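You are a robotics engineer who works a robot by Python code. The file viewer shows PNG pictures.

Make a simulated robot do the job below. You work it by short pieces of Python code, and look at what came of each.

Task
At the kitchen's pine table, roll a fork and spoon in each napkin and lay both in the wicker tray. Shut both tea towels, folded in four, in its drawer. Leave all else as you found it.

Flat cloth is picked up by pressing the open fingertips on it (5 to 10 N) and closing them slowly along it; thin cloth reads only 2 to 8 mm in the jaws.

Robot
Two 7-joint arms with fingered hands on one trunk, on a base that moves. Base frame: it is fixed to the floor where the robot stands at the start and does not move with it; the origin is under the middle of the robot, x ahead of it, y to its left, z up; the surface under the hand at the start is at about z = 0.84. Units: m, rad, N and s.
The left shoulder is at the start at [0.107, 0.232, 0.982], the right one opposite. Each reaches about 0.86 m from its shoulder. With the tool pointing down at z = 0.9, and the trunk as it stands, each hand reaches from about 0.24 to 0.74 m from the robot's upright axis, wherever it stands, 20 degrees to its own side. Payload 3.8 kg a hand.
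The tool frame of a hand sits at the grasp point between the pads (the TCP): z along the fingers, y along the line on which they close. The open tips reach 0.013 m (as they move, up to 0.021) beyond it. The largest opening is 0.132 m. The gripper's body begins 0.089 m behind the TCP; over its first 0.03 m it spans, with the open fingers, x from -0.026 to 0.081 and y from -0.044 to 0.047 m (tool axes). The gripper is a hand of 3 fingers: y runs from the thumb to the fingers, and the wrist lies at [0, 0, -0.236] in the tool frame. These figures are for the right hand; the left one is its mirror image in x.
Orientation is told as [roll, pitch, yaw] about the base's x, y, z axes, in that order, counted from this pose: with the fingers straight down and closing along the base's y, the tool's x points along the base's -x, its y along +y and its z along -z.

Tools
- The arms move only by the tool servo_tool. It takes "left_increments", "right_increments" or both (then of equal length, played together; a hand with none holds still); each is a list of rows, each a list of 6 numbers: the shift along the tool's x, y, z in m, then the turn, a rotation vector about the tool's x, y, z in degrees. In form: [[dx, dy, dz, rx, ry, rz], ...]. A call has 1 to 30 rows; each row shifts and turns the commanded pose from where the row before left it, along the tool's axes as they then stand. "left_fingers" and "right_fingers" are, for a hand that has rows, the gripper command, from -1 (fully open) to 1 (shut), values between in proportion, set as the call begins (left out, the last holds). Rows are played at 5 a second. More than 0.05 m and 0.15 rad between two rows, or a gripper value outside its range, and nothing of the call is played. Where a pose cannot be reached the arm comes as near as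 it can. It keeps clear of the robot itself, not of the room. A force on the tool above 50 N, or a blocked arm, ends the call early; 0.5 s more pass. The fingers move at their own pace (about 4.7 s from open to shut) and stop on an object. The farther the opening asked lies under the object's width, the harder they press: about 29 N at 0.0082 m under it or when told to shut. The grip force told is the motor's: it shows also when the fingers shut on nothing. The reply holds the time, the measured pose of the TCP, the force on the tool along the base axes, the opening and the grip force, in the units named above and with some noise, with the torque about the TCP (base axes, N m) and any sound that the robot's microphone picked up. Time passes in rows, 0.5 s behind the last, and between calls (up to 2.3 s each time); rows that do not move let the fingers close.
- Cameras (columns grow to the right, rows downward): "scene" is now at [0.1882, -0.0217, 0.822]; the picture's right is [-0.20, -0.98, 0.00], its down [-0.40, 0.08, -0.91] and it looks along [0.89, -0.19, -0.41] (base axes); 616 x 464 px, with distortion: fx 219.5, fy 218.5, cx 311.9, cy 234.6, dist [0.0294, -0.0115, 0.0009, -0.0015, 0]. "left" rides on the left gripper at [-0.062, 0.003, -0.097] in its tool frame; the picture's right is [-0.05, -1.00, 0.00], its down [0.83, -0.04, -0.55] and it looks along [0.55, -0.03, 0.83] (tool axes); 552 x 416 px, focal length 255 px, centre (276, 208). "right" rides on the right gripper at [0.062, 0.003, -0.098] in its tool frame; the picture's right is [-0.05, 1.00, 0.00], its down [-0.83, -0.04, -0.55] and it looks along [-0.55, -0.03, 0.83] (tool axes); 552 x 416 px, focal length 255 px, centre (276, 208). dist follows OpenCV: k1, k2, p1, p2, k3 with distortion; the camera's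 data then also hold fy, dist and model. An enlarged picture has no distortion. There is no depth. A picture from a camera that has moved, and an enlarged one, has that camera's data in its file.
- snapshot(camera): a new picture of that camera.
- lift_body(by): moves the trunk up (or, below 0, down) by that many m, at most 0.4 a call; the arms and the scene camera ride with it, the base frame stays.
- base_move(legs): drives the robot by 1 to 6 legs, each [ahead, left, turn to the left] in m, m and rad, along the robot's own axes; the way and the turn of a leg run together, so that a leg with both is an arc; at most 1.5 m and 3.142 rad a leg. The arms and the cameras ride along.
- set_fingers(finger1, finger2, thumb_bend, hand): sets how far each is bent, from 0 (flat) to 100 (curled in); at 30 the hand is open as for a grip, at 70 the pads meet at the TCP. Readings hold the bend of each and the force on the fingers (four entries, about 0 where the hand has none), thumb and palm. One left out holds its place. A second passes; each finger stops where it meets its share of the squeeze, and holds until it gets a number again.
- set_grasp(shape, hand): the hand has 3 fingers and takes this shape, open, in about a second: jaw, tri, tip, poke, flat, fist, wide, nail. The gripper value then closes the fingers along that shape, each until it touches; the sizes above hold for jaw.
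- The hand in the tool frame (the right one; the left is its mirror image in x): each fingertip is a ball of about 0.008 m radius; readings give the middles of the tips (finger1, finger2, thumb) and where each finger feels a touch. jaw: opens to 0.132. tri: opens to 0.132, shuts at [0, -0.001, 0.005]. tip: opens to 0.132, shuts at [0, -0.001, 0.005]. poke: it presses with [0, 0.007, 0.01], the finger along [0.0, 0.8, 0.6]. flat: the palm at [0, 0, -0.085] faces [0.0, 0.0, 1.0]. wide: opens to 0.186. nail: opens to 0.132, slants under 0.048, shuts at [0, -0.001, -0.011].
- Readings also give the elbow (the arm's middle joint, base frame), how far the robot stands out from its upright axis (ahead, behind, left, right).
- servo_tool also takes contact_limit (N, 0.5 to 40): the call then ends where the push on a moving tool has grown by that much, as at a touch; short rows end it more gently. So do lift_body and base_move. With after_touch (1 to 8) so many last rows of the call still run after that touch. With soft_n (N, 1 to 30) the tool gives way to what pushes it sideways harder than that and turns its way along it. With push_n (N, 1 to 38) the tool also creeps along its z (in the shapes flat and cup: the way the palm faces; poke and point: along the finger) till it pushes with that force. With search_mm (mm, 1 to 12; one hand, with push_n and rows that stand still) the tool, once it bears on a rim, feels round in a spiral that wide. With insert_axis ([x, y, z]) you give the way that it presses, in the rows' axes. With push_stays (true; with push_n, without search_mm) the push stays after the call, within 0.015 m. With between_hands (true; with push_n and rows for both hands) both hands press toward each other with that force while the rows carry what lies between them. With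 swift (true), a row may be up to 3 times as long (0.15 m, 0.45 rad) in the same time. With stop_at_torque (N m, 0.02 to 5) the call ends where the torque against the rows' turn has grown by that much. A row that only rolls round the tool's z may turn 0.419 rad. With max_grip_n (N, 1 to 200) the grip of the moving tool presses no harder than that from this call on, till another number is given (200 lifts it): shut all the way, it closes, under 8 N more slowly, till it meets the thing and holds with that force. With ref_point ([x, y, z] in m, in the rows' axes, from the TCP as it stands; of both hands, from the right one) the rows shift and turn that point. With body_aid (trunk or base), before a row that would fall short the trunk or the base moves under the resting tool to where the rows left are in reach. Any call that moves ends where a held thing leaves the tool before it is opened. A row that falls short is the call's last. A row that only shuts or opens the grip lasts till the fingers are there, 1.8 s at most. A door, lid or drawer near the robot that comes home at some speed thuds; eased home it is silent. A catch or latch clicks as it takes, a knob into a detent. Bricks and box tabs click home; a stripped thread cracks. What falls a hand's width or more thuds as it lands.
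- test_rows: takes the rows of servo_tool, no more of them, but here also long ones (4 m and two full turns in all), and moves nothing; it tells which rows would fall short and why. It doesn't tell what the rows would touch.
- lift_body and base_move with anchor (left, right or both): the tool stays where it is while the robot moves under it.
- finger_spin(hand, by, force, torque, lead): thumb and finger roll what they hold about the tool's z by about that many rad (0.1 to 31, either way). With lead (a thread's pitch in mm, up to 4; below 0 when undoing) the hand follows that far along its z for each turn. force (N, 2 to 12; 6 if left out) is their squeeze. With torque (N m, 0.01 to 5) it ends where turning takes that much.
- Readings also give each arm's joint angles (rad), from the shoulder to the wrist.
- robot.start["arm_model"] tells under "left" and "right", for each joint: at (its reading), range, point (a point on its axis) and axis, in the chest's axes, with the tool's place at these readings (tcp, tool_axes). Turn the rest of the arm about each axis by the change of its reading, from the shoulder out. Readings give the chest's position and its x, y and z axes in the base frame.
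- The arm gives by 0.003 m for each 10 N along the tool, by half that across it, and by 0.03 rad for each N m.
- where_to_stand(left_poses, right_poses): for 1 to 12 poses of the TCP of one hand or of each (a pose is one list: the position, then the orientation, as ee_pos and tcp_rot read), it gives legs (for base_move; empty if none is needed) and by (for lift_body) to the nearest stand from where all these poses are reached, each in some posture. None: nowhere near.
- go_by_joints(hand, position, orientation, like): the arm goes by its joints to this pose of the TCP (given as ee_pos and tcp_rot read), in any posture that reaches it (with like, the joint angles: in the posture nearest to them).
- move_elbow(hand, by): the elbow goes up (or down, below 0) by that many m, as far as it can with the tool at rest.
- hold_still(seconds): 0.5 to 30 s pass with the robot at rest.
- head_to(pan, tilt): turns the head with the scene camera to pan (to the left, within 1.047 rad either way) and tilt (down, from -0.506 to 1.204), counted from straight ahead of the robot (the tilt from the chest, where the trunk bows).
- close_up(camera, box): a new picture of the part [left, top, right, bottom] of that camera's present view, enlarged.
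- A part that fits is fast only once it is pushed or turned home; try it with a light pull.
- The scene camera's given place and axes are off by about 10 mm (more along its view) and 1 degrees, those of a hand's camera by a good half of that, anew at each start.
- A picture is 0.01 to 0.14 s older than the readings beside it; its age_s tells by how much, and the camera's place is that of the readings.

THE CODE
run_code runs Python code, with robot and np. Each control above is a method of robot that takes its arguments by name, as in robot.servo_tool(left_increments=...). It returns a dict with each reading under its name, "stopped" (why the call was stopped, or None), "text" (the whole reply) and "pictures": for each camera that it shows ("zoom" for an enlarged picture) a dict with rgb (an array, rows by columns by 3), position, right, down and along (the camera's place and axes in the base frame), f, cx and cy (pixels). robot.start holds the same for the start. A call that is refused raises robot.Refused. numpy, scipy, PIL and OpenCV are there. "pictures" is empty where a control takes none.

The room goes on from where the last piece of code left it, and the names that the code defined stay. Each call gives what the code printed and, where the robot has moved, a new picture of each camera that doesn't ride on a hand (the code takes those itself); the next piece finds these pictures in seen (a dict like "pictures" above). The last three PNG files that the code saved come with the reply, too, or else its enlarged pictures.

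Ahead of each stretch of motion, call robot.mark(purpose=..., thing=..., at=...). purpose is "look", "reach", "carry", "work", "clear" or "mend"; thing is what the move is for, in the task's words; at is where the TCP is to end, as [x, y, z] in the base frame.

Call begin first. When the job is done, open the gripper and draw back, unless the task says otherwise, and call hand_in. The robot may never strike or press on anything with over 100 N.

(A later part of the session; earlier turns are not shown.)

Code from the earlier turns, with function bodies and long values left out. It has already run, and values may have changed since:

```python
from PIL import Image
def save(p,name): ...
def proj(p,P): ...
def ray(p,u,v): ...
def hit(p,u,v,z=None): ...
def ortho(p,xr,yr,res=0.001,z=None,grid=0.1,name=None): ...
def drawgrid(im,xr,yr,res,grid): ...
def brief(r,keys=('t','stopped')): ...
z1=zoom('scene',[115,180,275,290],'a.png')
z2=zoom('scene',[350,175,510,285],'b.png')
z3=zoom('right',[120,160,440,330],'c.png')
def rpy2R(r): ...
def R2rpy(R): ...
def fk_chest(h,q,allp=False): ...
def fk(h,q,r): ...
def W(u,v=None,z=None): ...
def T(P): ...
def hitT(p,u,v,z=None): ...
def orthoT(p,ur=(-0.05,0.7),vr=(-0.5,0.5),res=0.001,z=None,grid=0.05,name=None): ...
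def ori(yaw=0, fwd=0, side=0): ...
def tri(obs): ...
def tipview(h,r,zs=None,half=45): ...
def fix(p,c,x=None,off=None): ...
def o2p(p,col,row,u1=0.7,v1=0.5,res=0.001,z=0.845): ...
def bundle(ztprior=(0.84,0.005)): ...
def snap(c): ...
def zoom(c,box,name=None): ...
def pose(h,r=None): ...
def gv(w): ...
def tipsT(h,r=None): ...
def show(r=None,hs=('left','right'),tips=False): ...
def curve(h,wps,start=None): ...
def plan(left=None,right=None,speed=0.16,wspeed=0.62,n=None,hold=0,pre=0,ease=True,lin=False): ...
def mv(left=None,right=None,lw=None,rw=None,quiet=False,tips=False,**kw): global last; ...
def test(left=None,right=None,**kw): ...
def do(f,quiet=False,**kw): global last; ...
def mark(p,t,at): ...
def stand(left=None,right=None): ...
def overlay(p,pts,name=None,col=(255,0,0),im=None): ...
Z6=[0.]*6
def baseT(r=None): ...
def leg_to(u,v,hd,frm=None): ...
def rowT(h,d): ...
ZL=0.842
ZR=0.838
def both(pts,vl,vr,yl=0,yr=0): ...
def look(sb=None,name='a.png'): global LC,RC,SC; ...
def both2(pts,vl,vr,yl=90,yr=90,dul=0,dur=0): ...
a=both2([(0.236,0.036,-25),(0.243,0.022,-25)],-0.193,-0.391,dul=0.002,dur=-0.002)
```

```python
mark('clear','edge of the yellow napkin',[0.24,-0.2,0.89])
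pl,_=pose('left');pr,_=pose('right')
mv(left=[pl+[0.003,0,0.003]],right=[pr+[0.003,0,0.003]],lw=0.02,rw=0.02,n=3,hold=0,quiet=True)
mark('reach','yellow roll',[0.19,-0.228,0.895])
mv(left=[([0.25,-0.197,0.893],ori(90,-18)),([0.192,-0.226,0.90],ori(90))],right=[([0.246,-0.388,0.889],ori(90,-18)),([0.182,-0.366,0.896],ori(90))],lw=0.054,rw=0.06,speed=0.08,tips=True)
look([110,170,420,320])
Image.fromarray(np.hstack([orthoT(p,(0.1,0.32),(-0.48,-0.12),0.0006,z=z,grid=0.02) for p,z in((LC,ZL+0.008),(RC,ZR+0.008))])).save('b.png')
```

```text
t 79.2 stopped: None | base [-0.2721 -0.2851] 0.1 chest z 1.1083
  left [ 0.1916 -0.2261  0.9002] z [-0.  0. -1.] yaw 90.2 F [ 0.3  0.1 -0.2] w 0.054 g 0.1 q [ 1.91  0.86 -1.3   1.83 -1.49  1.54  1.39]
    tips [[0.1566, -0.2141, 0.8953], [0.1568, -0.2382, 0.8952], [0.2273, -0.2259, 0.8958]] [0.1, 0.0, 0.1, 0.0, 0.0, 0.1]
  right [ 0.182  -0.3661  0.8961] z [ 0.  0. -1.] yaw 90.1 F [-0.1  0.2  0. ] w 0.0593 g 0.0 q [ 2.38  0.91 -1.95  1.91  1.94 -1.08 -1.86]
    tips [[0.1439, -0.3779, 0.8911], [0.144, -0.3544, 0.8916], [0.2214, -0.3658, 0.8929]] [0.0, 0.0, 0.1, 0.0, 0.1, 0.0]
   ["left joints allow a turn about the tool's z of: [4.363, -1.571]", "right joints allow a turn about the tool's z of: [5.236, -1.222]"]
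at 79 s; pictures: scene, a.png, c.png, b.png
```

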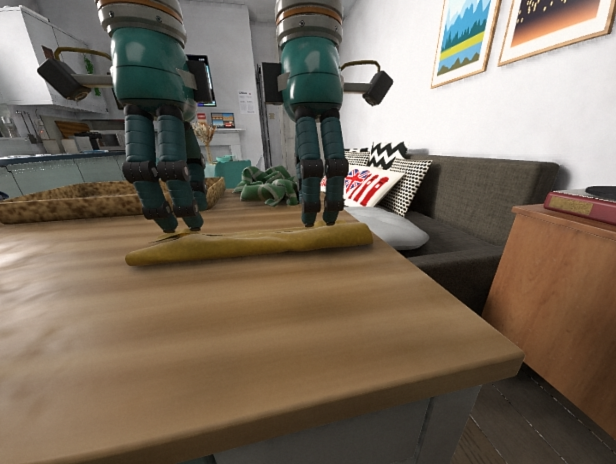

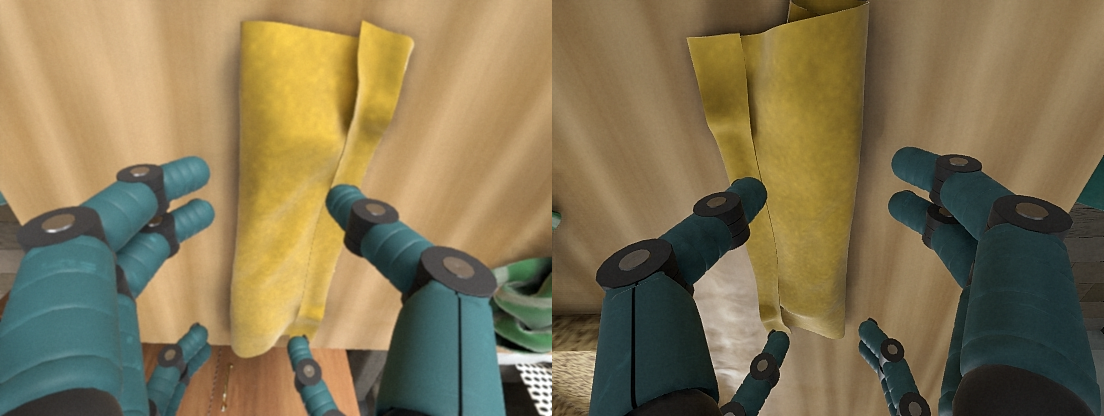

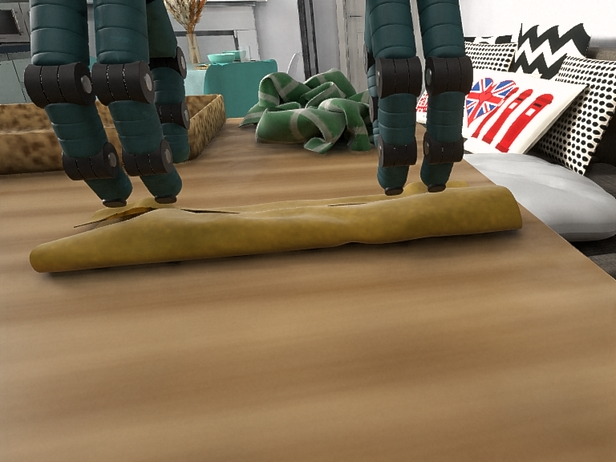

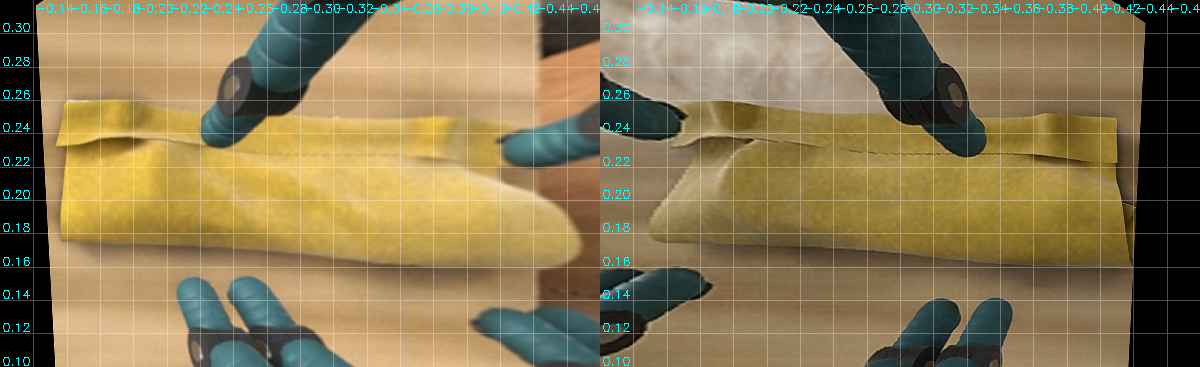

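```python
mark('reach','yellow roll',[0.191,-0.228,0.856])
mv(left=[[0.191,-0.228,0.861]],right=[[0.183,-0.364,0.857]],speed=0.07,quiet=True)
last=robot.servo_tool(left_increments=[Z6]*3,right_increments=[Z6]*3,push_n=2.5);show(tips=True)
last=robot.servo_tool(left_increments=[Z6]*9,right_increments=[Z6]*9,left_fingers=1,right_fingers=1,push_n=2.5,max_grip_n=10);show(tips=True)
look([110,170,420,320])
```

```text
t 81.7 stopped: None | base [-0.2721 -0.2851] 0.1 chest z 1.109
  left [ 0.1918 -0.2283  0.8578] z [-0.01  0.   -1.  ] yaw 90.1 F [-0.  -0.2  0. ] w 0.054 g 0.1 q [ 1.84  0.83 -1.34  1.82 -1.57  1.49  1.39]
    tips [[0.1568, -0.2163, 0.853], [0.1569, -0.2404, 0.853], [0.2275, -0.2282, 0.8533]] [0.0, 0.0, 0.0, 0.1, 0.0, 0.0]
  right [ 0.1835 -0.3639  0.8541] z [ 0.01  0.   -1.  ] yaw 90.1 F [0.  0.  0.2] w 0.0593 g 0.0 q [ 2.31  0.86 -2.    1.9   1.86 -1.   -1.81]
    tips [[0.1454, -0.3758, 0.8489], [0.1456, -0.3523, 0.8494], [0.2229, -0.3637, 0.8511]] [0.0, 0.0, 0.1, 0.0, 0.0, 0.1]
   ["left joints allow a turn about the tool's z of: [4.363, -1.571]", "right joints allow a turn about the tool's z of: [5.236, -1.222]"]
t 88.0 stopped: None | base [-0.2721 -0.2851] 0.1 chest z 1.109
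  left [ 0.1911 -0.2286  0.858 ] z [-0.  0. -1.] yaw 90.1 F [-0.2 -0.5  2.1] w 0.0152 g 10.3 q [ 1.84  0.83 -1.34  1.82 -1.57  1.49  1.39]
    tips [[0.1792, -0.217, 0.8527], [0.1789, -0.241, 0.8537], [0.2048, -0.2285, 0.8552]] [1.5, 0.3, 0.0, 0.0, 0.0, 0.1]
  right [ 0.1831 -0.3635  0.852 ] z [ 0.01  0.   -1.  ] yaw 90.1 F [0.5 0.1 2.5] w 0.0114 g 10.5 q [ 2.31  0.86 -2.    1.9   1.85 -0.99 -1.81]
    tips [[0.1851, -0.3755, 0.8481], [0.1838, -0.3513, 0.848], [0.2083, -0.3635, 0.849]] [1.2, 0.3, 0.1, 0.0, 0.1, 0.0]
   ["left joints allow a turn about the tool's z of: [4.363, -1.571]", "right joints allow a turn about the tool's z of: [5.236, -1.222]"]
at 88 s; pictures: scene, a.png, c.png
```

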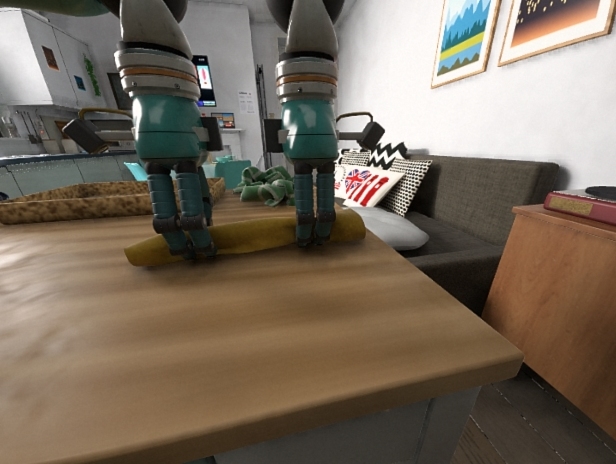

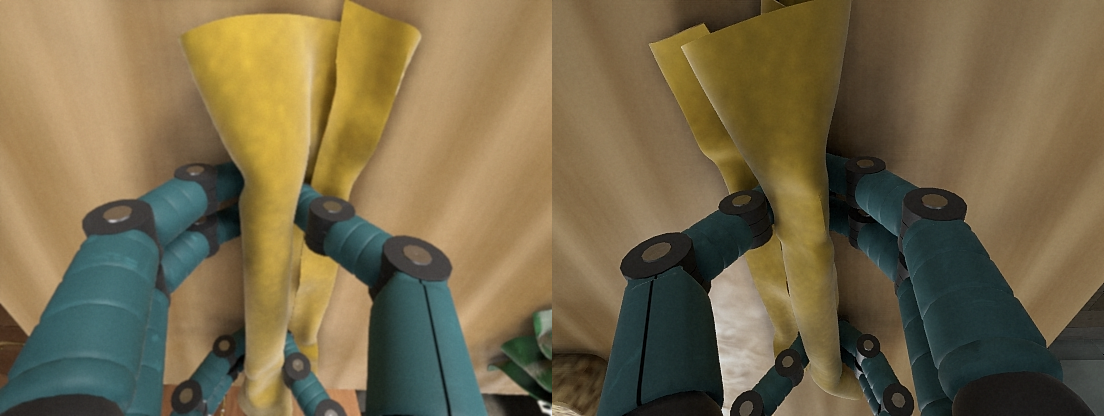

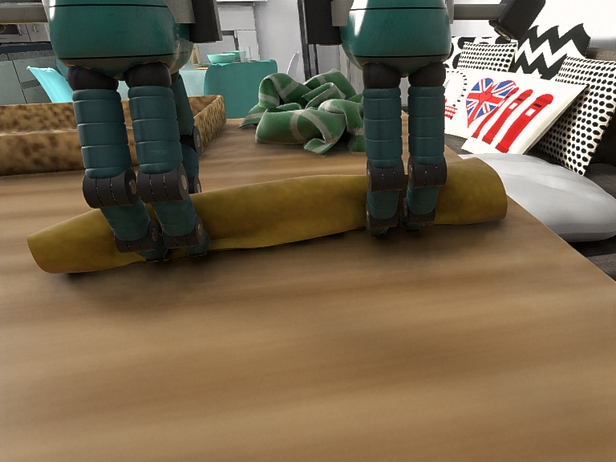

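```python
mark('carry','yellow roll to the wicker tray',[0.23,-0.228,0.94])
mv(left=[[0.193,-0.2285,0.885],[0.23,-0.2285,0.94]],right=[[0.190,-0.3635,0.880],[0.228,-0.3635,0.936]],speed=0.07,tips=True)
look([110,120,420,290])
print(last['chest position'],last['chest axes'])
```

```text
t 90.5 stopped: None | base [-0.2721 -0.2851] 0.1 chest z 1.1084
  left [ 0.2305 -0.2282  0.9388] z [-0.01  0.   -1.  ] yaw 90.2 F [ 0.4 -0.9 -0.6] w 0.015 g 10.2 q [ 1.96  0.82 -1.26  1.64 -1.44  1.62  1.26]
    tips [[0.2186, -0.2166, 0.9336], [0.2183, -0.2404, 0.9347], [0.2442, -0.228, 0.9359]] [3.1, 0.1, 0.0, 0.1, 0.0, 0.1]
  right [ 0.2286 -0.3637  0.9349] z [ 0.  0. -1.] yaw 90.2 F [-0.4  0.5 -0.3] w 0.0087 g 4.6 q [ 2.38  0.89 -1.89  1.7   2.03 -1.2  -2.02]
    tips [[0.2306, -0.3757, 0.931], [0.2282, -0.3519, 0.9296], [0.2536, -0.3639, 0.9315]] [0.8, 0.3, 0.0, 0.0, 0.0, 0.0]
   ["left joints allow a turn about the tool's z of: [4.189, -1.745]", "right joints allow a turn about the tool's z of: [5.411, -1.047]"]
[-0.0339, -0.1902, 1.1084] [[0.8908, -0.2357, -0.3884], [0.2558, 0.9667, 0.0], [0.3755, -0.0994, 0.9215]]
at 91 s; pictures: scene, a.png, c.png
```

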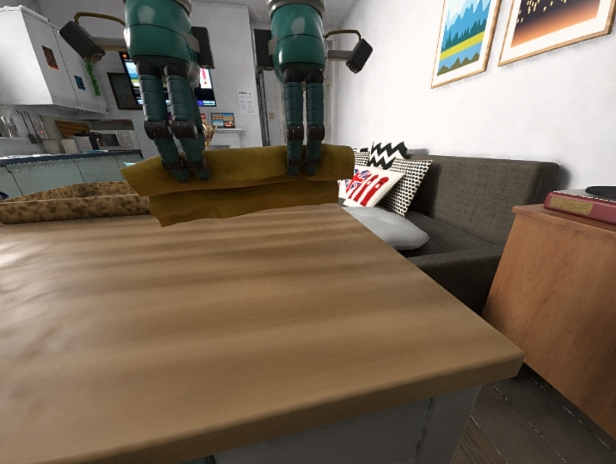

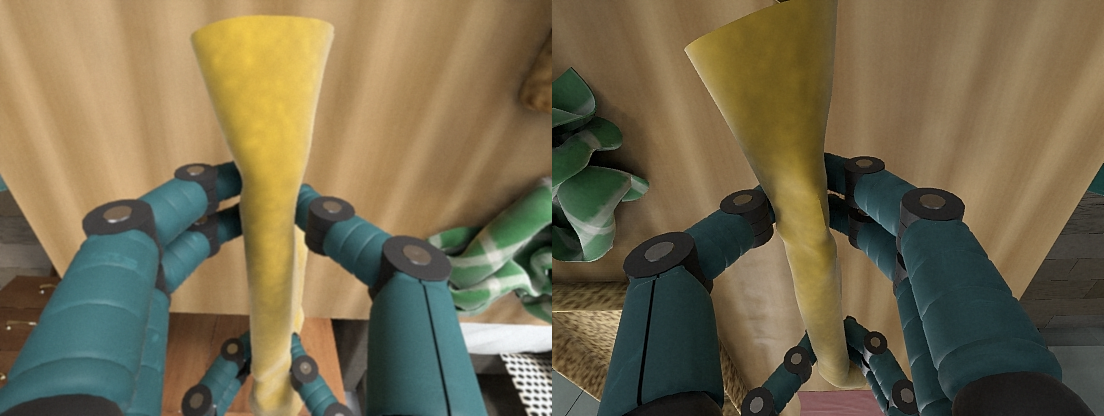

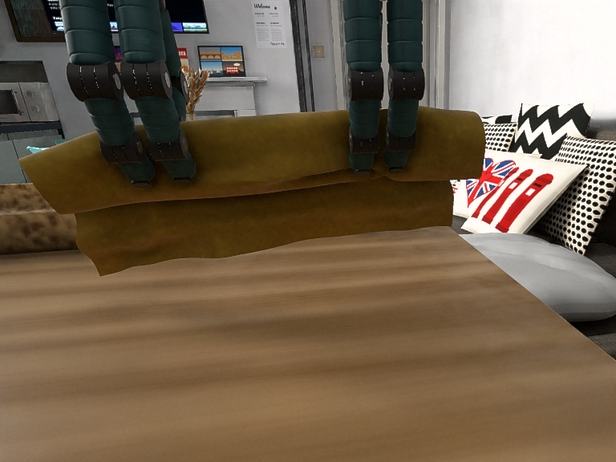

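```python
f1,f2,f3=fix(z1,'scene'),fix(z2,'scene'),fix(z3,'right')
print('nl',tri([(f1,438,211),(f3,503,205)]))
print('fl',tri([(f1,540,115),(f3,434,315)]))
print('nr',tri([(f2,132,233),(f3,217,143)]))
print('fr',tri([(f2,70,133),(f3,192,283)]))
print(hitT(f1,445,270),hitT(f2,125,293))
```

```text
nl (array([0.3995, 0.1475, 0.8755]), [array([1.1, 0.6]), array([0.6, 0.2])])
fl (array([0.617 , 0.1544, 0.871 ]), [array([-2.2, -1.4]), array([-1.3, -0.8])])
nr (array([ 0.3791, -0.1921,  0.8836]), [array([8.4, 3.2]), array([3.6, 2.5])])
fr (array([ 0.6183, -0.1978,  0.8723]), [array([-1.2, -0.5]), array([-0.6, -0.4])])
[0.3998 0.1503 0.838 ] [ 0.4029 -0.1947  0.838 ]
at 91 s; pictures: none, as the robot has not moved
```

```python
mark('carry','yellow roll to the wicker tray',[0.245,0.046,0.94])
do('base_move',legs=[leg_to(-0.257,-0.011,0)])
pl,_=pose('left');pr,_=pose('right')
vl,vr=-0.022+0.0677,-0.022-0.0677
a=both2([(0.33,0.102,22),(0.42,0.090,38),(0.475,0.060,44),(0.515,0.042,45),(0.548,0.036,45)],vl,vr,dul=0.001,dur=-0.001)
test(**a,speed=0.12)
look([60,120,420,290])
```

```text
t 94.8 stopped: None | base [-0.2593 -0.0176] -0.5 chest z 1.1083
  left [0.2466 0.0338 0.9386] z [-0.  0. -1.] yaw 89.7 F [ 0.4 -0.7 -0.8] w 0.015 g 9.5 q [ 1.96  0.82 -1.26  1.64 -1.44  1.62  1.26]
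  right [ 0.2436 -0.1017  0.9351] z [ 0.01 -0.   -1.  ] yaw 89.7 F [-0.4  1.  -0.2] w 0.0087 g 4.5 q [ 2.38  0.89 -1.89  1.7   2.03 -1.2  -2.02]
16 every row is in reach
left fingertips at the last pose, as now bent (base frame): [[0.813, -0.061, 0.866], [0.806, -0.084, 0.867], [0.826, -0.077, 0.886]]
right fingertips at the last pose, as now bent (base frame): [[0.78, -0.217, 0.872], [0.784, -0.194, 0.871], [0.798, -0.209, 0.889]]
at 96 s; pictures: scene, a.png, c.png
```

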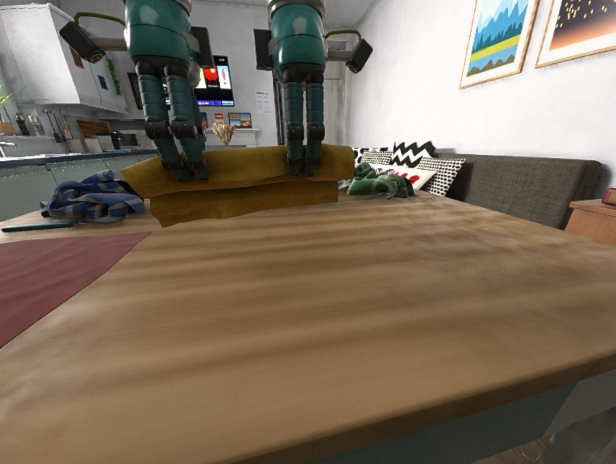

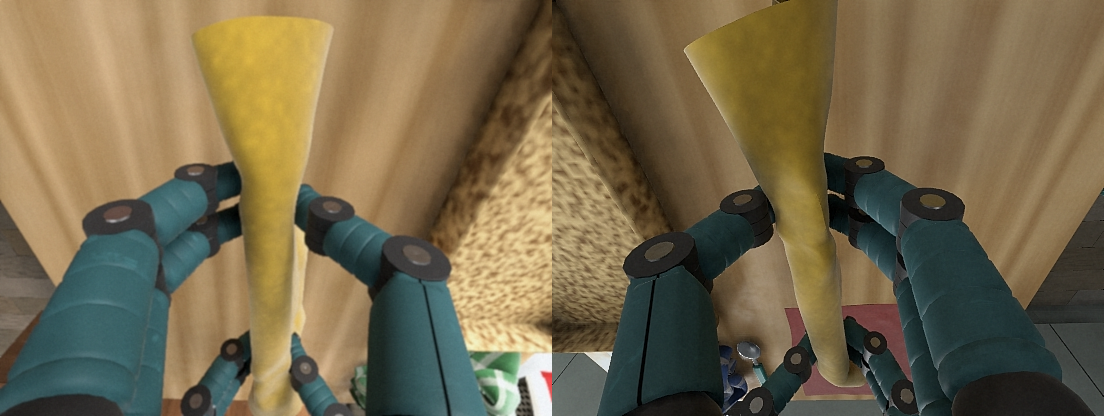

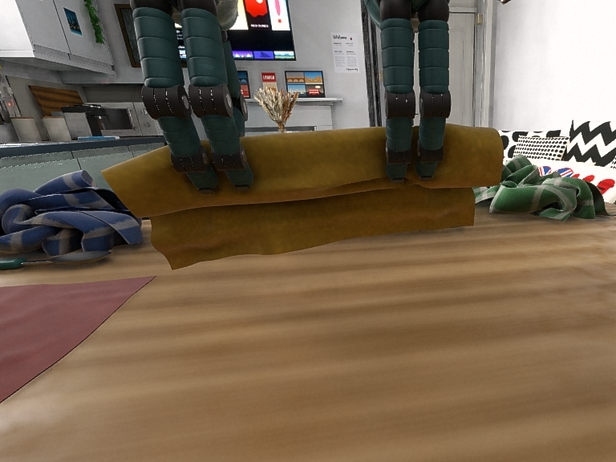

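```python
mark('carry','yellow roll into the wicker tray',[0.548,vl,0.875])
a=both2([(0.33,0.104,20),(0.42,0.094,36),(0.47,0.070,43)],vl,vr,dul=0.001,dur=-0.001)
mv(**a,speed=0.13)
look([150,130,380,250])
Image.fromarray(np.hstack([orthoT(p,(0.35,0.68),(-0.25,0.2),0.0008,z=z,grid=0.05) for p,z in((LC,0.876),(RC,0.872))])).save('b.png')
```

```text
t 98.6 stopped: None | base [-0.2593 -0.0174] -0.5 chest z 1.1081
  left [0.4715 0.0456 0.9113] z [ 0.68 -0.   -0.73] yaw 89.8 F [ 0.1 -0.2 -0.1] w 0.015 g 9.9 q [ 1.88  0.73 -1.4   1.37 -2.23  1.13  1.25]
  right [ 0.4688 -0.0894  0.9087] z [ 0.68  0.   -0.73] yaw 90.1 F [-0.  -0.3 -0.6] w 0.0082 g 5.6 q [ 2.27  0.66 -2.08  1.37  1.22 -0.75 -1.63]
   ["left joints allow a turn about the tool's z of: [4.538, -2.269]", "right joints allow a turn about the tool's z of: [6.283, -1.396]"]
at 99 s; pictures: scene, a.png, c.png, b.png
```

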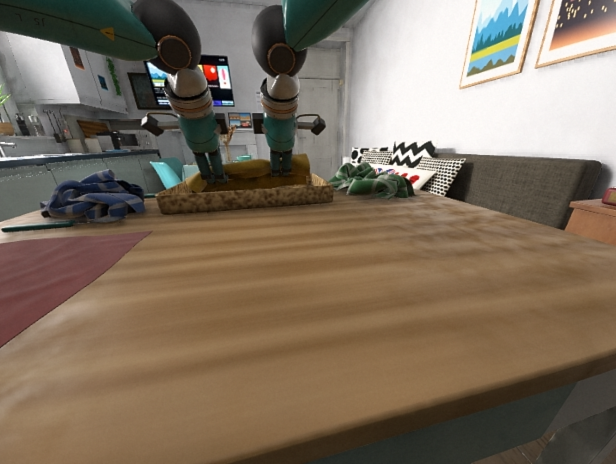

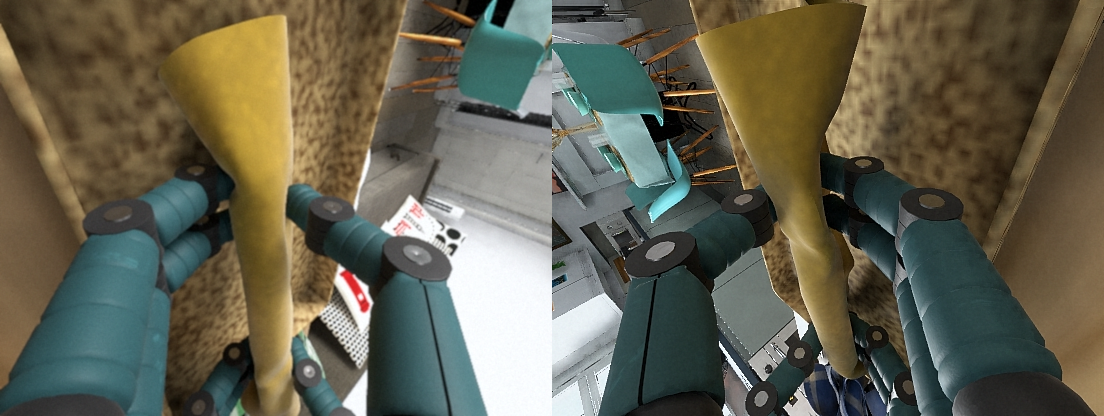

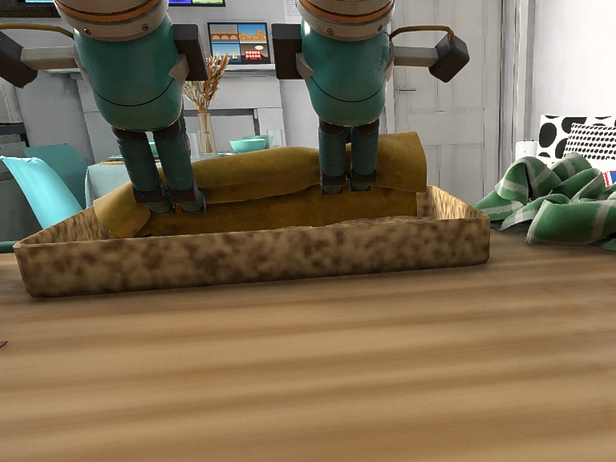

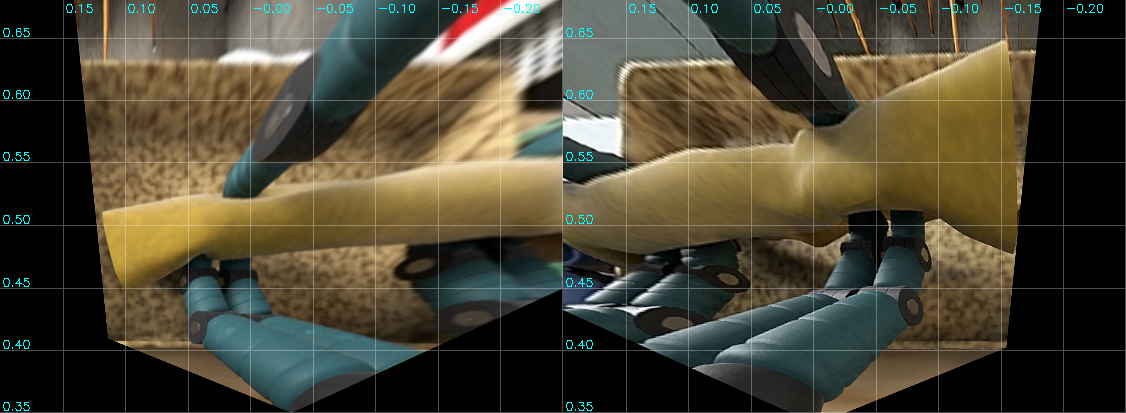

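```python
a=both2([(0.495,0.048,45),(0.525,0.040,45),(0.555,0.038,45)],vl,vr,dul=0.001,dur=-0.001)
mv(**a,speed=0.08,contact_limit=4)
a=both2([(0.558,0.024,45)],vl,vr,dul=0.001,dur=-0.001)
if not last['stopped']: mv(**a,speed=0.02,contact_limit=2,ease=False,tips=True)
look([170,140,350,230])
```

```text
t 106.1 stopped: None | base [-0.2593 -0.0174] -0.5 chest z 1.1096
  left [0.5558 0.0459 0.881 ] z [ 0.71 -0.   -0.71] yaw 90.0 F [-0.  -0.3 -0.8] w 0.015 g 10.7 q [ 1.85  0.48 -1.4   0.79 -2.17  0.88  0.97]
  right [ 0.5536 -0.0903  0.8752] z [ 0.71 -0.   -0.71] yaw 90.1 F [ 0.   0.  -0.6] w 0.008 g 5.7 q [ 2.05  0.44 -1.97  0.78  1.41 -0.66 -2.05]
   ["left joints allow a turn about the tool's z of: [4.014, -2.269]", "right joints allow a turn about the tool's z of: [5.236, -0.873]"]
t 107.8 stopped: stopped in row 4 (left hand): the force on the tool changed by as much as was asked; the commanded pose now lies on the row's line, as far along as the tool got | base [-0.2593 -0.0174] -0.5 chest z 1.1096
  left [0.5587 0.0455 0.8688] z [ 0.71  0.   -0.71] yaw 90.3 F [ 0.1 -0.4  0.3] w 0.0148 g 10.3 q [ 1.84  0.45 -1.4   0.74 -2.17  0.86  0.97]
    tips [[0.5526, 0.0574, 0.8578], [0.5529, 0.0347, 0.8578], [0.5704, 0.0457, 0.8765]] [2.4, 0.6, 0.0, 0.1, 0.1, 0.1]
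  right [ 0.557  -0.0898  0.8646] z [ 0.71  0.   -0.71] yaw 89.7 F [-0.  -0.3 -0.5] w 0.0082 g 6.0 q [ 2.02  0.42 -1.96  0.73  1.41 -0.64 -2.07]
    tips [[0.5612, -0.1013, 0.8631], [0.5604, -0.0779, 0.8606], [0.5771, -0.0901, 0.8798]] [0.6, 0.2, 0.1, 0.1, 0.1, 0.1]
   ["left joints allow a turn about the tool's z of: [4.014, -2.269]", "right joints allow a turn about the tool's z of: [5.236, -0.873]", "stopped in row 4 (left hand): the force on the tool changed by as much as was asked; the commanded pose now lies on the row's line, as far along as the tool got"]
at 109 s; pictures: scene, a.png, c.png
```

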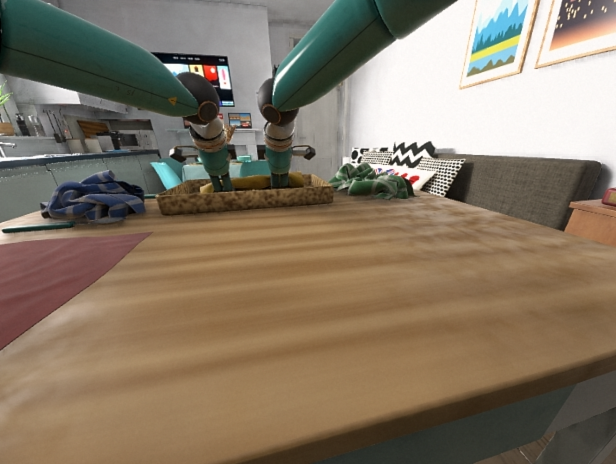

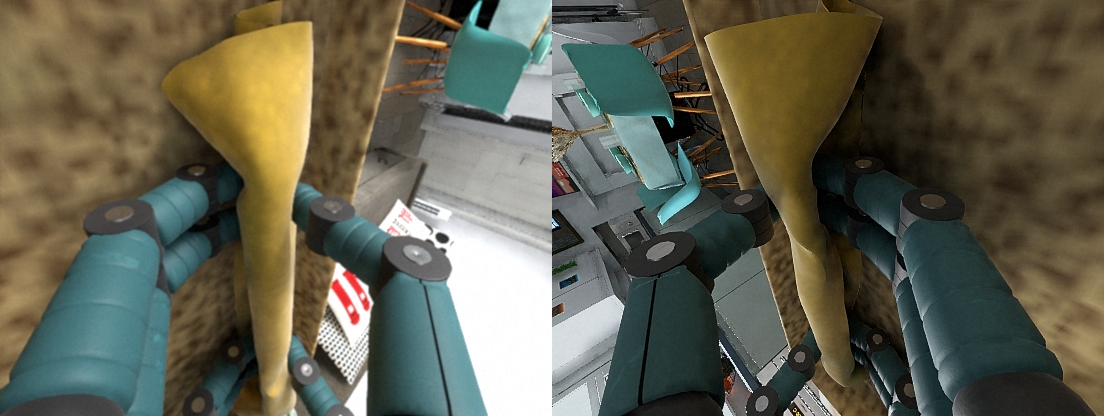

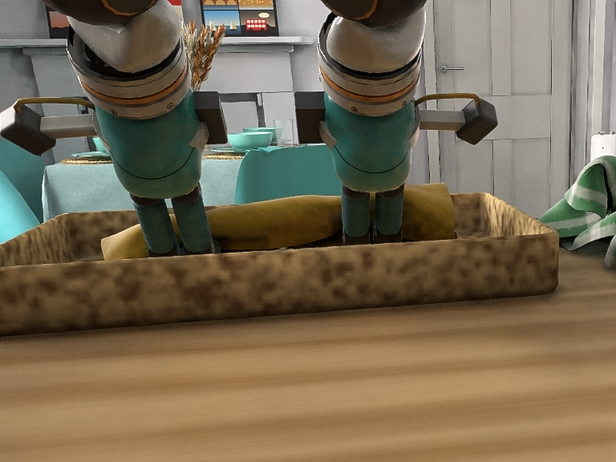

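```python
mark('clear','yellow roll',[0.42,vl,0.96])
a=both2([(0.556,0.046,45)],vl,vr,dul=0.001,dur=-0.001)
mv(**a,lw=0.052,rw=0.052,n=7,ease=False,hold=1,tips=True,max_grip_n=200)
a=both2([(0.515,0.046,44),(0.485,0.075,38),(0.45,0.125,25)],vl,vr,dul=0.001,dur=-0.001)
mv(**a,speed=0.08)
look([170,140,350,230])
Image.fromarray(np.hstack([orthoT(p,(0.35,0.68),(-0.25,0.2),0.0008,z=z,grid=0.05) for p,z in((LC,0.86),(RC,0.856))])).save('b.png')
```

```text
t 111.0 stopped: None | base [-0.2593 -0.0174] -0.5 chest z 1.1096
  left [0.5562 0.0458 0.888 ] z [ 0.71 -0.   -0.7 ] yaw 89.6 F [-0.6 -0.5 -0.7] w 0.0524 g 0.0 q [ 1.86  0.49 -1.4   0.79 -2.16  0.89  0.96]
    tips [[0.5358, 0.0579, 0.8603], [0.5351, 0.0334, 0.8602], [0.5838, 0.0456, 0.9102]] [0.1, 0.0, 0.0, 0.0, 0.0, 0.1]
  right [ 0.5547 -0.0899  0.8839] z [ 0.71 -0.   -0.71] yaw 90.1 F [ 0.4 -0.2 -0.1] w 0.0532 g 0.1 q [ 2.05  0.45 -1.95  0.78  1.4  -0.68 -2.06]
    tips [[0.5341, -0.1015, 0.8544], [0.5351, -0.0785, 0.8548], [0.5819, -0.09, 0.9055]] [0.1, 0.1, 0.0, 0.1, 0.0, 0.0]
   ["left joints allow a turn about the tool's z of: [4.014, -2.269]", "right joints allow a turn about the tool's z of: [5.236, -0.873]"]
t 113.7 stopped: None | base [-0.2593 -0.0174] -0.5 chest z 1.1095
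  left [0.4516 0.0453 0.9673] z [ 0.42 -0.   -0.91] yaw 90.1 F [-0.1 -0.3 -0.4] w 0.0521 g 0.0 q [ 2.    0.66 -1.29  1.1  -1.82  1.37  0.91]
  right [ 0.449  -0.0898  0.9635] z [ 0.42  0.   -0.91] yaw 90.0 F [ 0.4  0.  -0.2] w 0.0519 g 0.1 q [ 2.26  0.66 -1.83  1.11  1.74 -1.08 -2.23]
   ["left joints allow a turn about the tool's z of: [3.84, -2.094]", "right joints allow a turn about the tool's z of: [5.411, -0.698]"]
at 114 s; pictures: scene, a.png, c.png, b.png
```

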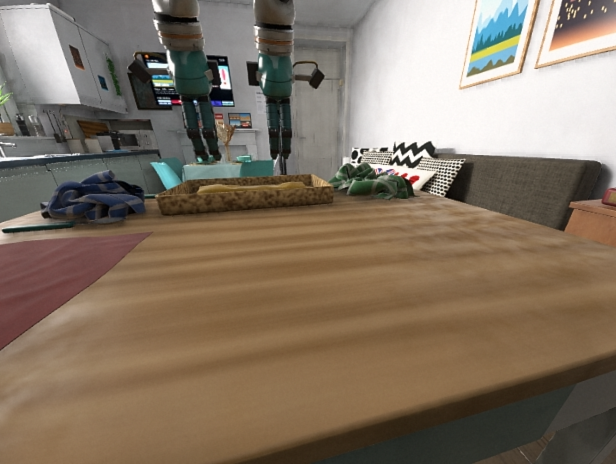

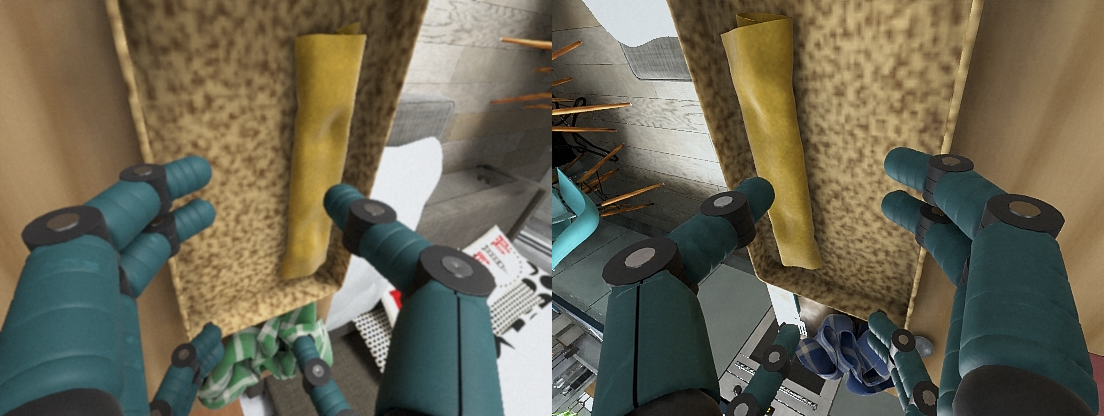

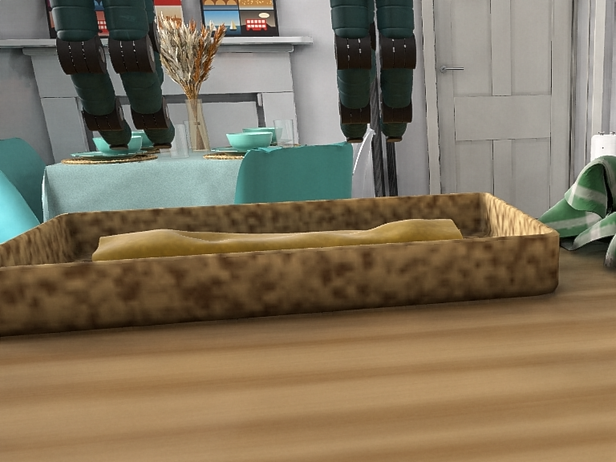

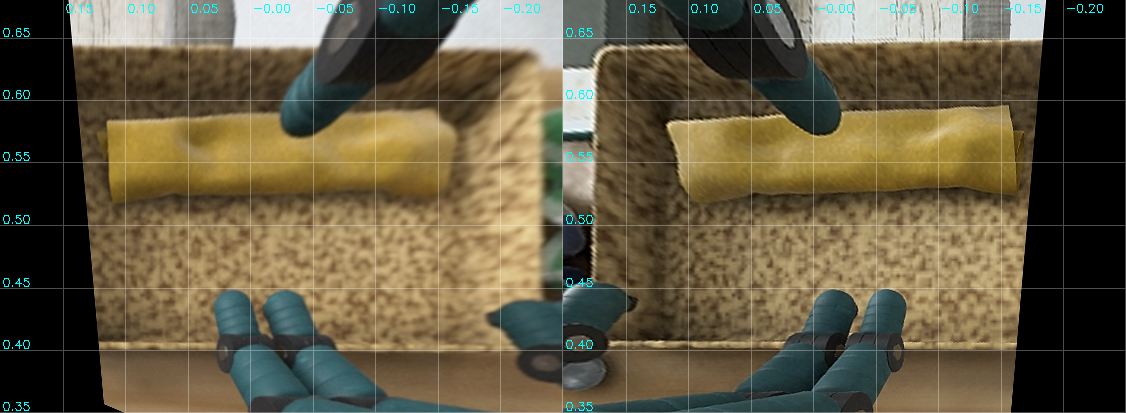

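```python
zf=zoom('right',[215,275,375,400],'a.png')
zoom('left',[260,10,400,115],'b.png')
zoom('right',[140,0,280,105],'c.png');
```

```text
at 114 s; pictures: a.png, b.png, c.png
```

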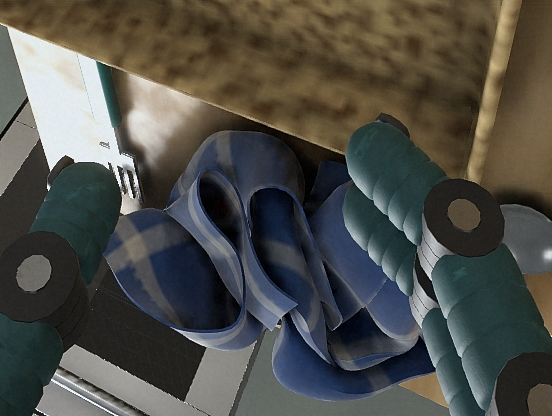

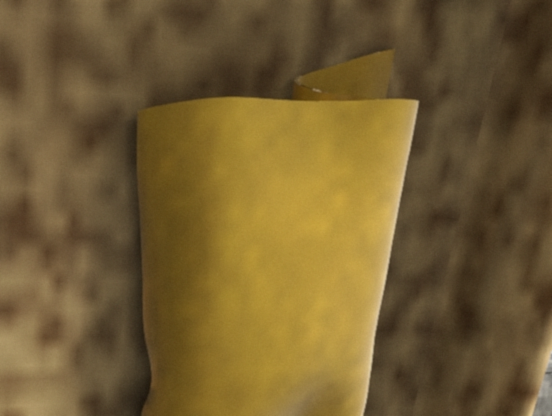

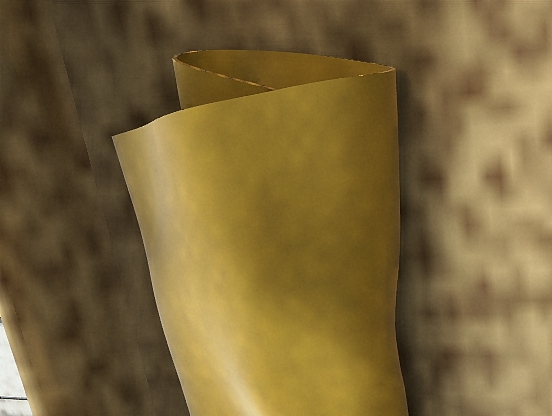

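```python
print(hitT(f3,503,293,0.846),hitT(f3,452,287,0.846),hitT(zf,112,128,0.846),hitT(zf,132,198,0.843))
mark('reach','far fork',[0.15,-0.42,0.967])
do('base_move',legs=[leg_to(-0.26,0.175,-62)])
test(left=[([0.42,-0.05,0.98],ori(-35,8)),([0.575,0.228,0.93],ori(-90)),([0.575,0.228,0.84],ori(-90))],speed=0.22)
```

```text
[0.5791 0.2579 0.846 ] [0.5821 0.1778 0.846 ] [0.5813 0.2473 0.846 ] [0.5795 0.3176 0.843 ]
t 117.1 stopped: None | base [-0.2529  0.1697] -62.9 chest z 1.1094
  left [ 0.1317 -0.4273  0.9669] z [ 0.19 -0.38 -0.91] yaw 27.6 F [-0.1 -0.  -0.3] w 0.0521 g 0.2 q [ 2.    0.66 -1.29  1.1  -1.83  1.37  0.91]
  right [ 0.011  -0.4872  0.9631] z [ 0.2  -0.37 -0.91] yaw 27.5 F [ 0.1 -0.3 -0.2] w 0.0519 g 0.1 q [ 2.26  0.66 -1.83  1.11  1.73 -1.08 -2.23]
25 every row is in reach
left fingertips at the last pose, as now bent (base frame): [[0.916, 0.076, 0.835], [0.923, 0.099, 0.835], [0.853, 0.105, 0.836]]
at 117 s; pictures: scene
```

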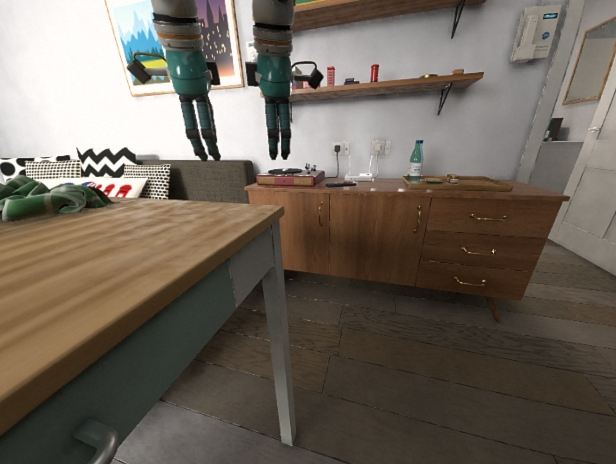

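```python
mark('reach','far fork',[0.58,0.23,0.895])
do('set_grasp',shape='nail',hand='left',quiet=True)
mv(left=[([0.42,-0.08,0.975],ori(-35,8)),([0.565,0.19,0.94],ori(-82)),([0.58,0.23,0.90],ori(-90))],speed=0.22,wspeed=0.7,lw=0.026,tips=True)
LC=snap('left');save(LC,'a.png')
orthoT(LC,(0.46,0.68),(0.12,0.40),0.0005,z=0.849,grid=0.02,name='b.png');
```

```text
t 122.6 stopped: None | base [-0.2528  0.1698] -62.9 chest z 1.1092
  left [0.5802 0.2303 0.8998] z [ 0. -0. -1.] yaw -90.1 F [ 0.3  0.3 -0.2] w 0.0258 g 0.1 q [ 1.28  1.9  -1.45  0.87 -0.96  1.35 -2.8 ]
    tips [[0.6011, 0.2184, 0.9108], [0.6008, 0.2422, 0.9109], [0.558, 0.2304, 0.9111]] [0.1, 0.0, 0.1, 0.0, 0.1, 0.1]
   ["left joints allow a turn about the tool's z of: [0.175, -5.76]"]
at 123 s; pictures: scene, a.png, b.png
```

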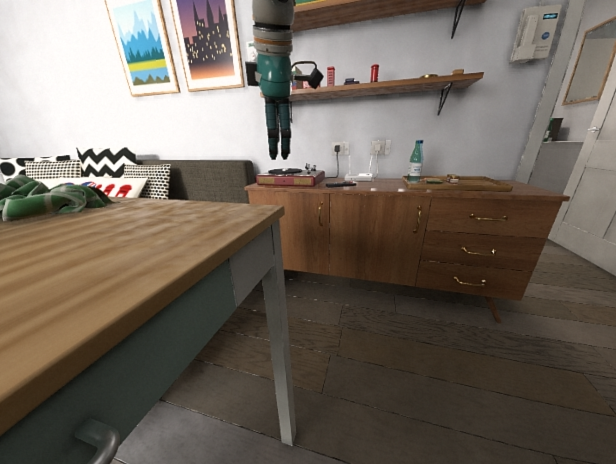

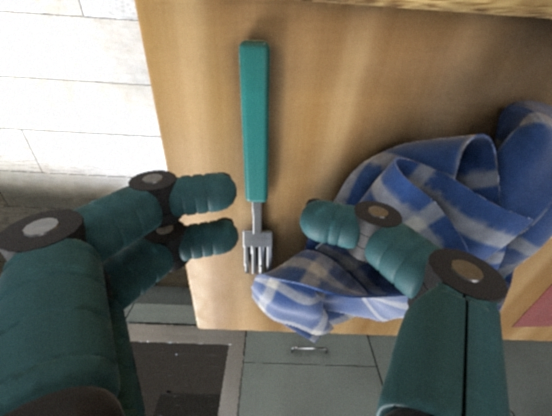

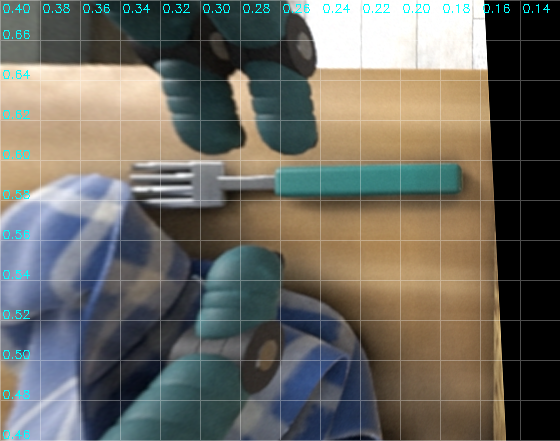

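```python
print(tri([(LC,252,290),(zf,105,250)]))
mark('reach','far fork',[0.5905,0.24,0.84])
mv(left=[[0.5905,0.238,0.875],([0.5905,0.24,0.852],ori(-89.3))],speed=0.08,quiet=True)
mv(left=[[0.5905,0.24,0.828]],speed=0.02,contact_limit=2.5,ease=False,tips=True)
LC=snap('left');save(LC,'a.png')
```

```text
(array([0.5894, 0.3405, 0.8638]), [array([1.9, 2.2]), array([-1.5, -4.1])])
t 125.8 stopped: stopped in row 5 (left hand): the force on the tool changed by as much as was asked; the commanded pose now lies on the row's line, as far along as the tool got | base [-0.2528  0.1698] -62.9 chest z 1.1087
  left [0.59   0.2408 0.838 ] z [-0.   -0.01 -1.  ] yaw -89.4 F [-0.1 -0.  -0.1] w 0.0262 g 0.0 q [ 1.25  1.78 -1.64  0.74 -0.77  1.24 -2.91]
    tips [[0.6112, 0.2292, 0.8489], [0.6106, 0.253, 0.8488], [0.568, 0.2407, 0.8495]] [0.1, 0.0, 0.1, 0.0, 0.2, 0.0]
   ["left joints allow a turn about the tool's z of: [0.0, -5.934]", "stopped in row 5 (left hand): the force on the tool changed by as much as was asked; the commanded pose now lies on the row's line, as far along as the tool got"]
at 126 s; pictures: scene, a.png
```

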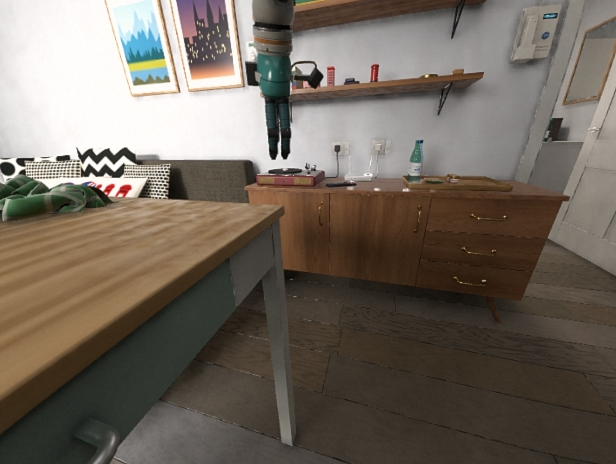

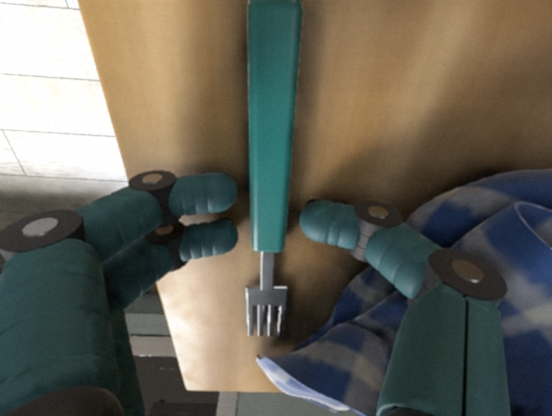

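```python
last=robot.servo_tool(left_increments=[Z6]*7,left_fingers=1,max_grip_n=6,push_n=2.5);show(hs=['left'],tips=True)
mark('carry','fork to the red napkin',[0.585,0.22,0.93])
pl,_=pose('left')
if last['left_width']>0.006:
    mv(left=[pl+[0,0,0.012],pl+[0,-0.012,0.035],([0.575,0.215,0.94],ori(-85))],speed=0.07,tips=True)
LC=snap('left');save(LC,'a.png')
```

```text
t 128.2 stopped: None | base [-0.2528  0.1698] -62.9 chest z 1.1087
  left [0.5905 0.2403 0.8372] z [-0.01  0.   -1.  ] yaw -89.4 F [ 0.9 -0.2  2.4] w 0.0129 g 5.7 q [ 1.25  1.77 -1.64  0.74 -0.78  1.24 -2.9 ]
    tips [[0.6039, 0.2288, 0.8471], [0.604, 0.2525, 0.8479], [0.5737, 0.2401, 0.85]] [3.3, 3.2, 0.0, 0.1, 4.7, 0.1]
   ["left joints allow a turn about the tool's z of: [0.0, -5.934]"]
t 130.7 stopped: None | base [-0.2528  0.1698] -62.9 chest z 1.1087
  left [0.5745 0.2152 0.9393] z [ 0. -0. -1.] yaw -84.8 F [-0.1  0.1 -0.3] w 0.0127 g 5.9 q [ 1.47  1.92 -1.48  0.9  -1.08  1.46 -2.64]
    tips [[0.5887, 0.2049, 0.9493], [0.5869, 0.2285, 0.95], [0.558, 0.2135, 0.9515]] [2.0, 2.2, 0.1, 0.1, 4.2, 0.0]
   ["left joints allow a turn about the tool's z of: [0.349, -5.585]"]
at 131 s; pictures: scene, a.png
```

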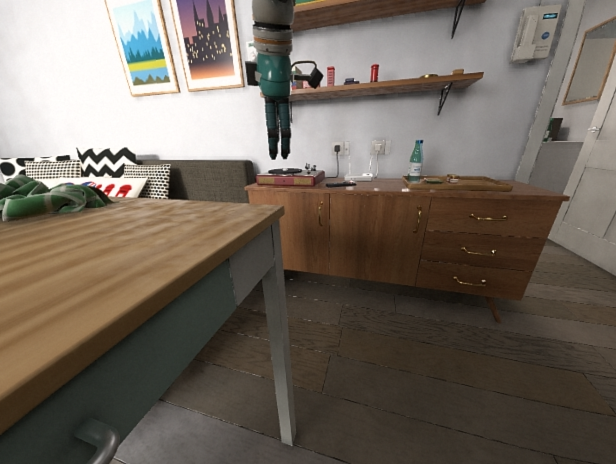

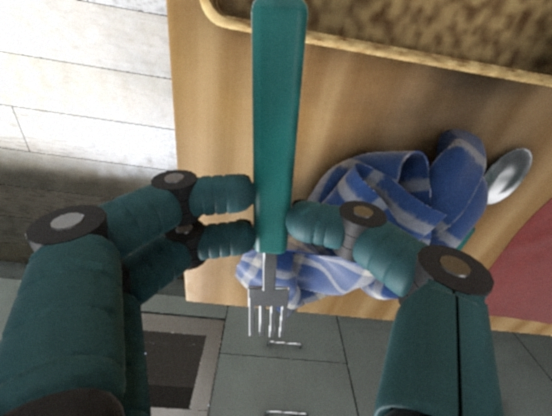

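```python
mark('carry','fork to the red napkin',[0.27,0.29,0.93])
mv(left=[([0.42,0.25,0.955],ori(-35)),([0.27,0.29,0.93],ori(20))],right=[([-0.17,-0.42,0.94],ori(27))],speed=0.2,wspeed=0.7)
do('base_move',legs=[leg_to(-0.265,0.275,0)],anchor='left')
look()
Image.fromarray(np.hstack([orthoT(p,(-0.02,0.45),(0.08,0.48),0.0008,z=z,grid=0.05) for p,z in((LC,0.842),(SC,0.839))])).save('b.png')
```

```text
t 136.8 stopped: None | base [-0.2528  0.1698] -62.9 chest z 1.1095
  left [0.2707 0.2898 0.9296] z [-0. -0. -1.] yaw 19.9 F [ 0.2  0.1 -0.5] w 0.0123 g 5.9 q [-0.82  0.95  1.4   2.33 -1.46  1.81 -0.09]
  right [-0.1697 -0.4205  0.9406] z [ 0.  0. -1.] yaw 27.0 F [0.3 0.1 0. ] w 0.0519 g 0.1 q [ 2.24  1.08 -1.82  1.51  1.97 -1.34 -2.35]
   ["left joints allow a turn about the tool's z of: [2.793, -3.142]", "right joints allow a turn about the tool's z of: [5.585, -0.698]"]
t 143.1 stopped: None | base [-0.2449  0.2356] -23.4 chest z 1.1091
  left [0.2709 0.2879 0.93  ] z [ 0. -0. -1.] yaw 20.1 F [ 0.1  0.3 -0.5] w 0.012 g 6.1 q [-0.71  2.44  1.11  1.85 -1.16  1.24  0.04]
  right [ 0.1947 -0.1635  0.9403] z [-0.  0. -1.] yaw 66.7 F [-0.1  0.1  0.2] w 0.0519 g 0.1 q [ 2.24  1.08 -1.82  1.51  1.97 -1.34 -2.35]
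   ['cut short: leg 1']
at 143 s; pictures: scene, a.png, b.png
```

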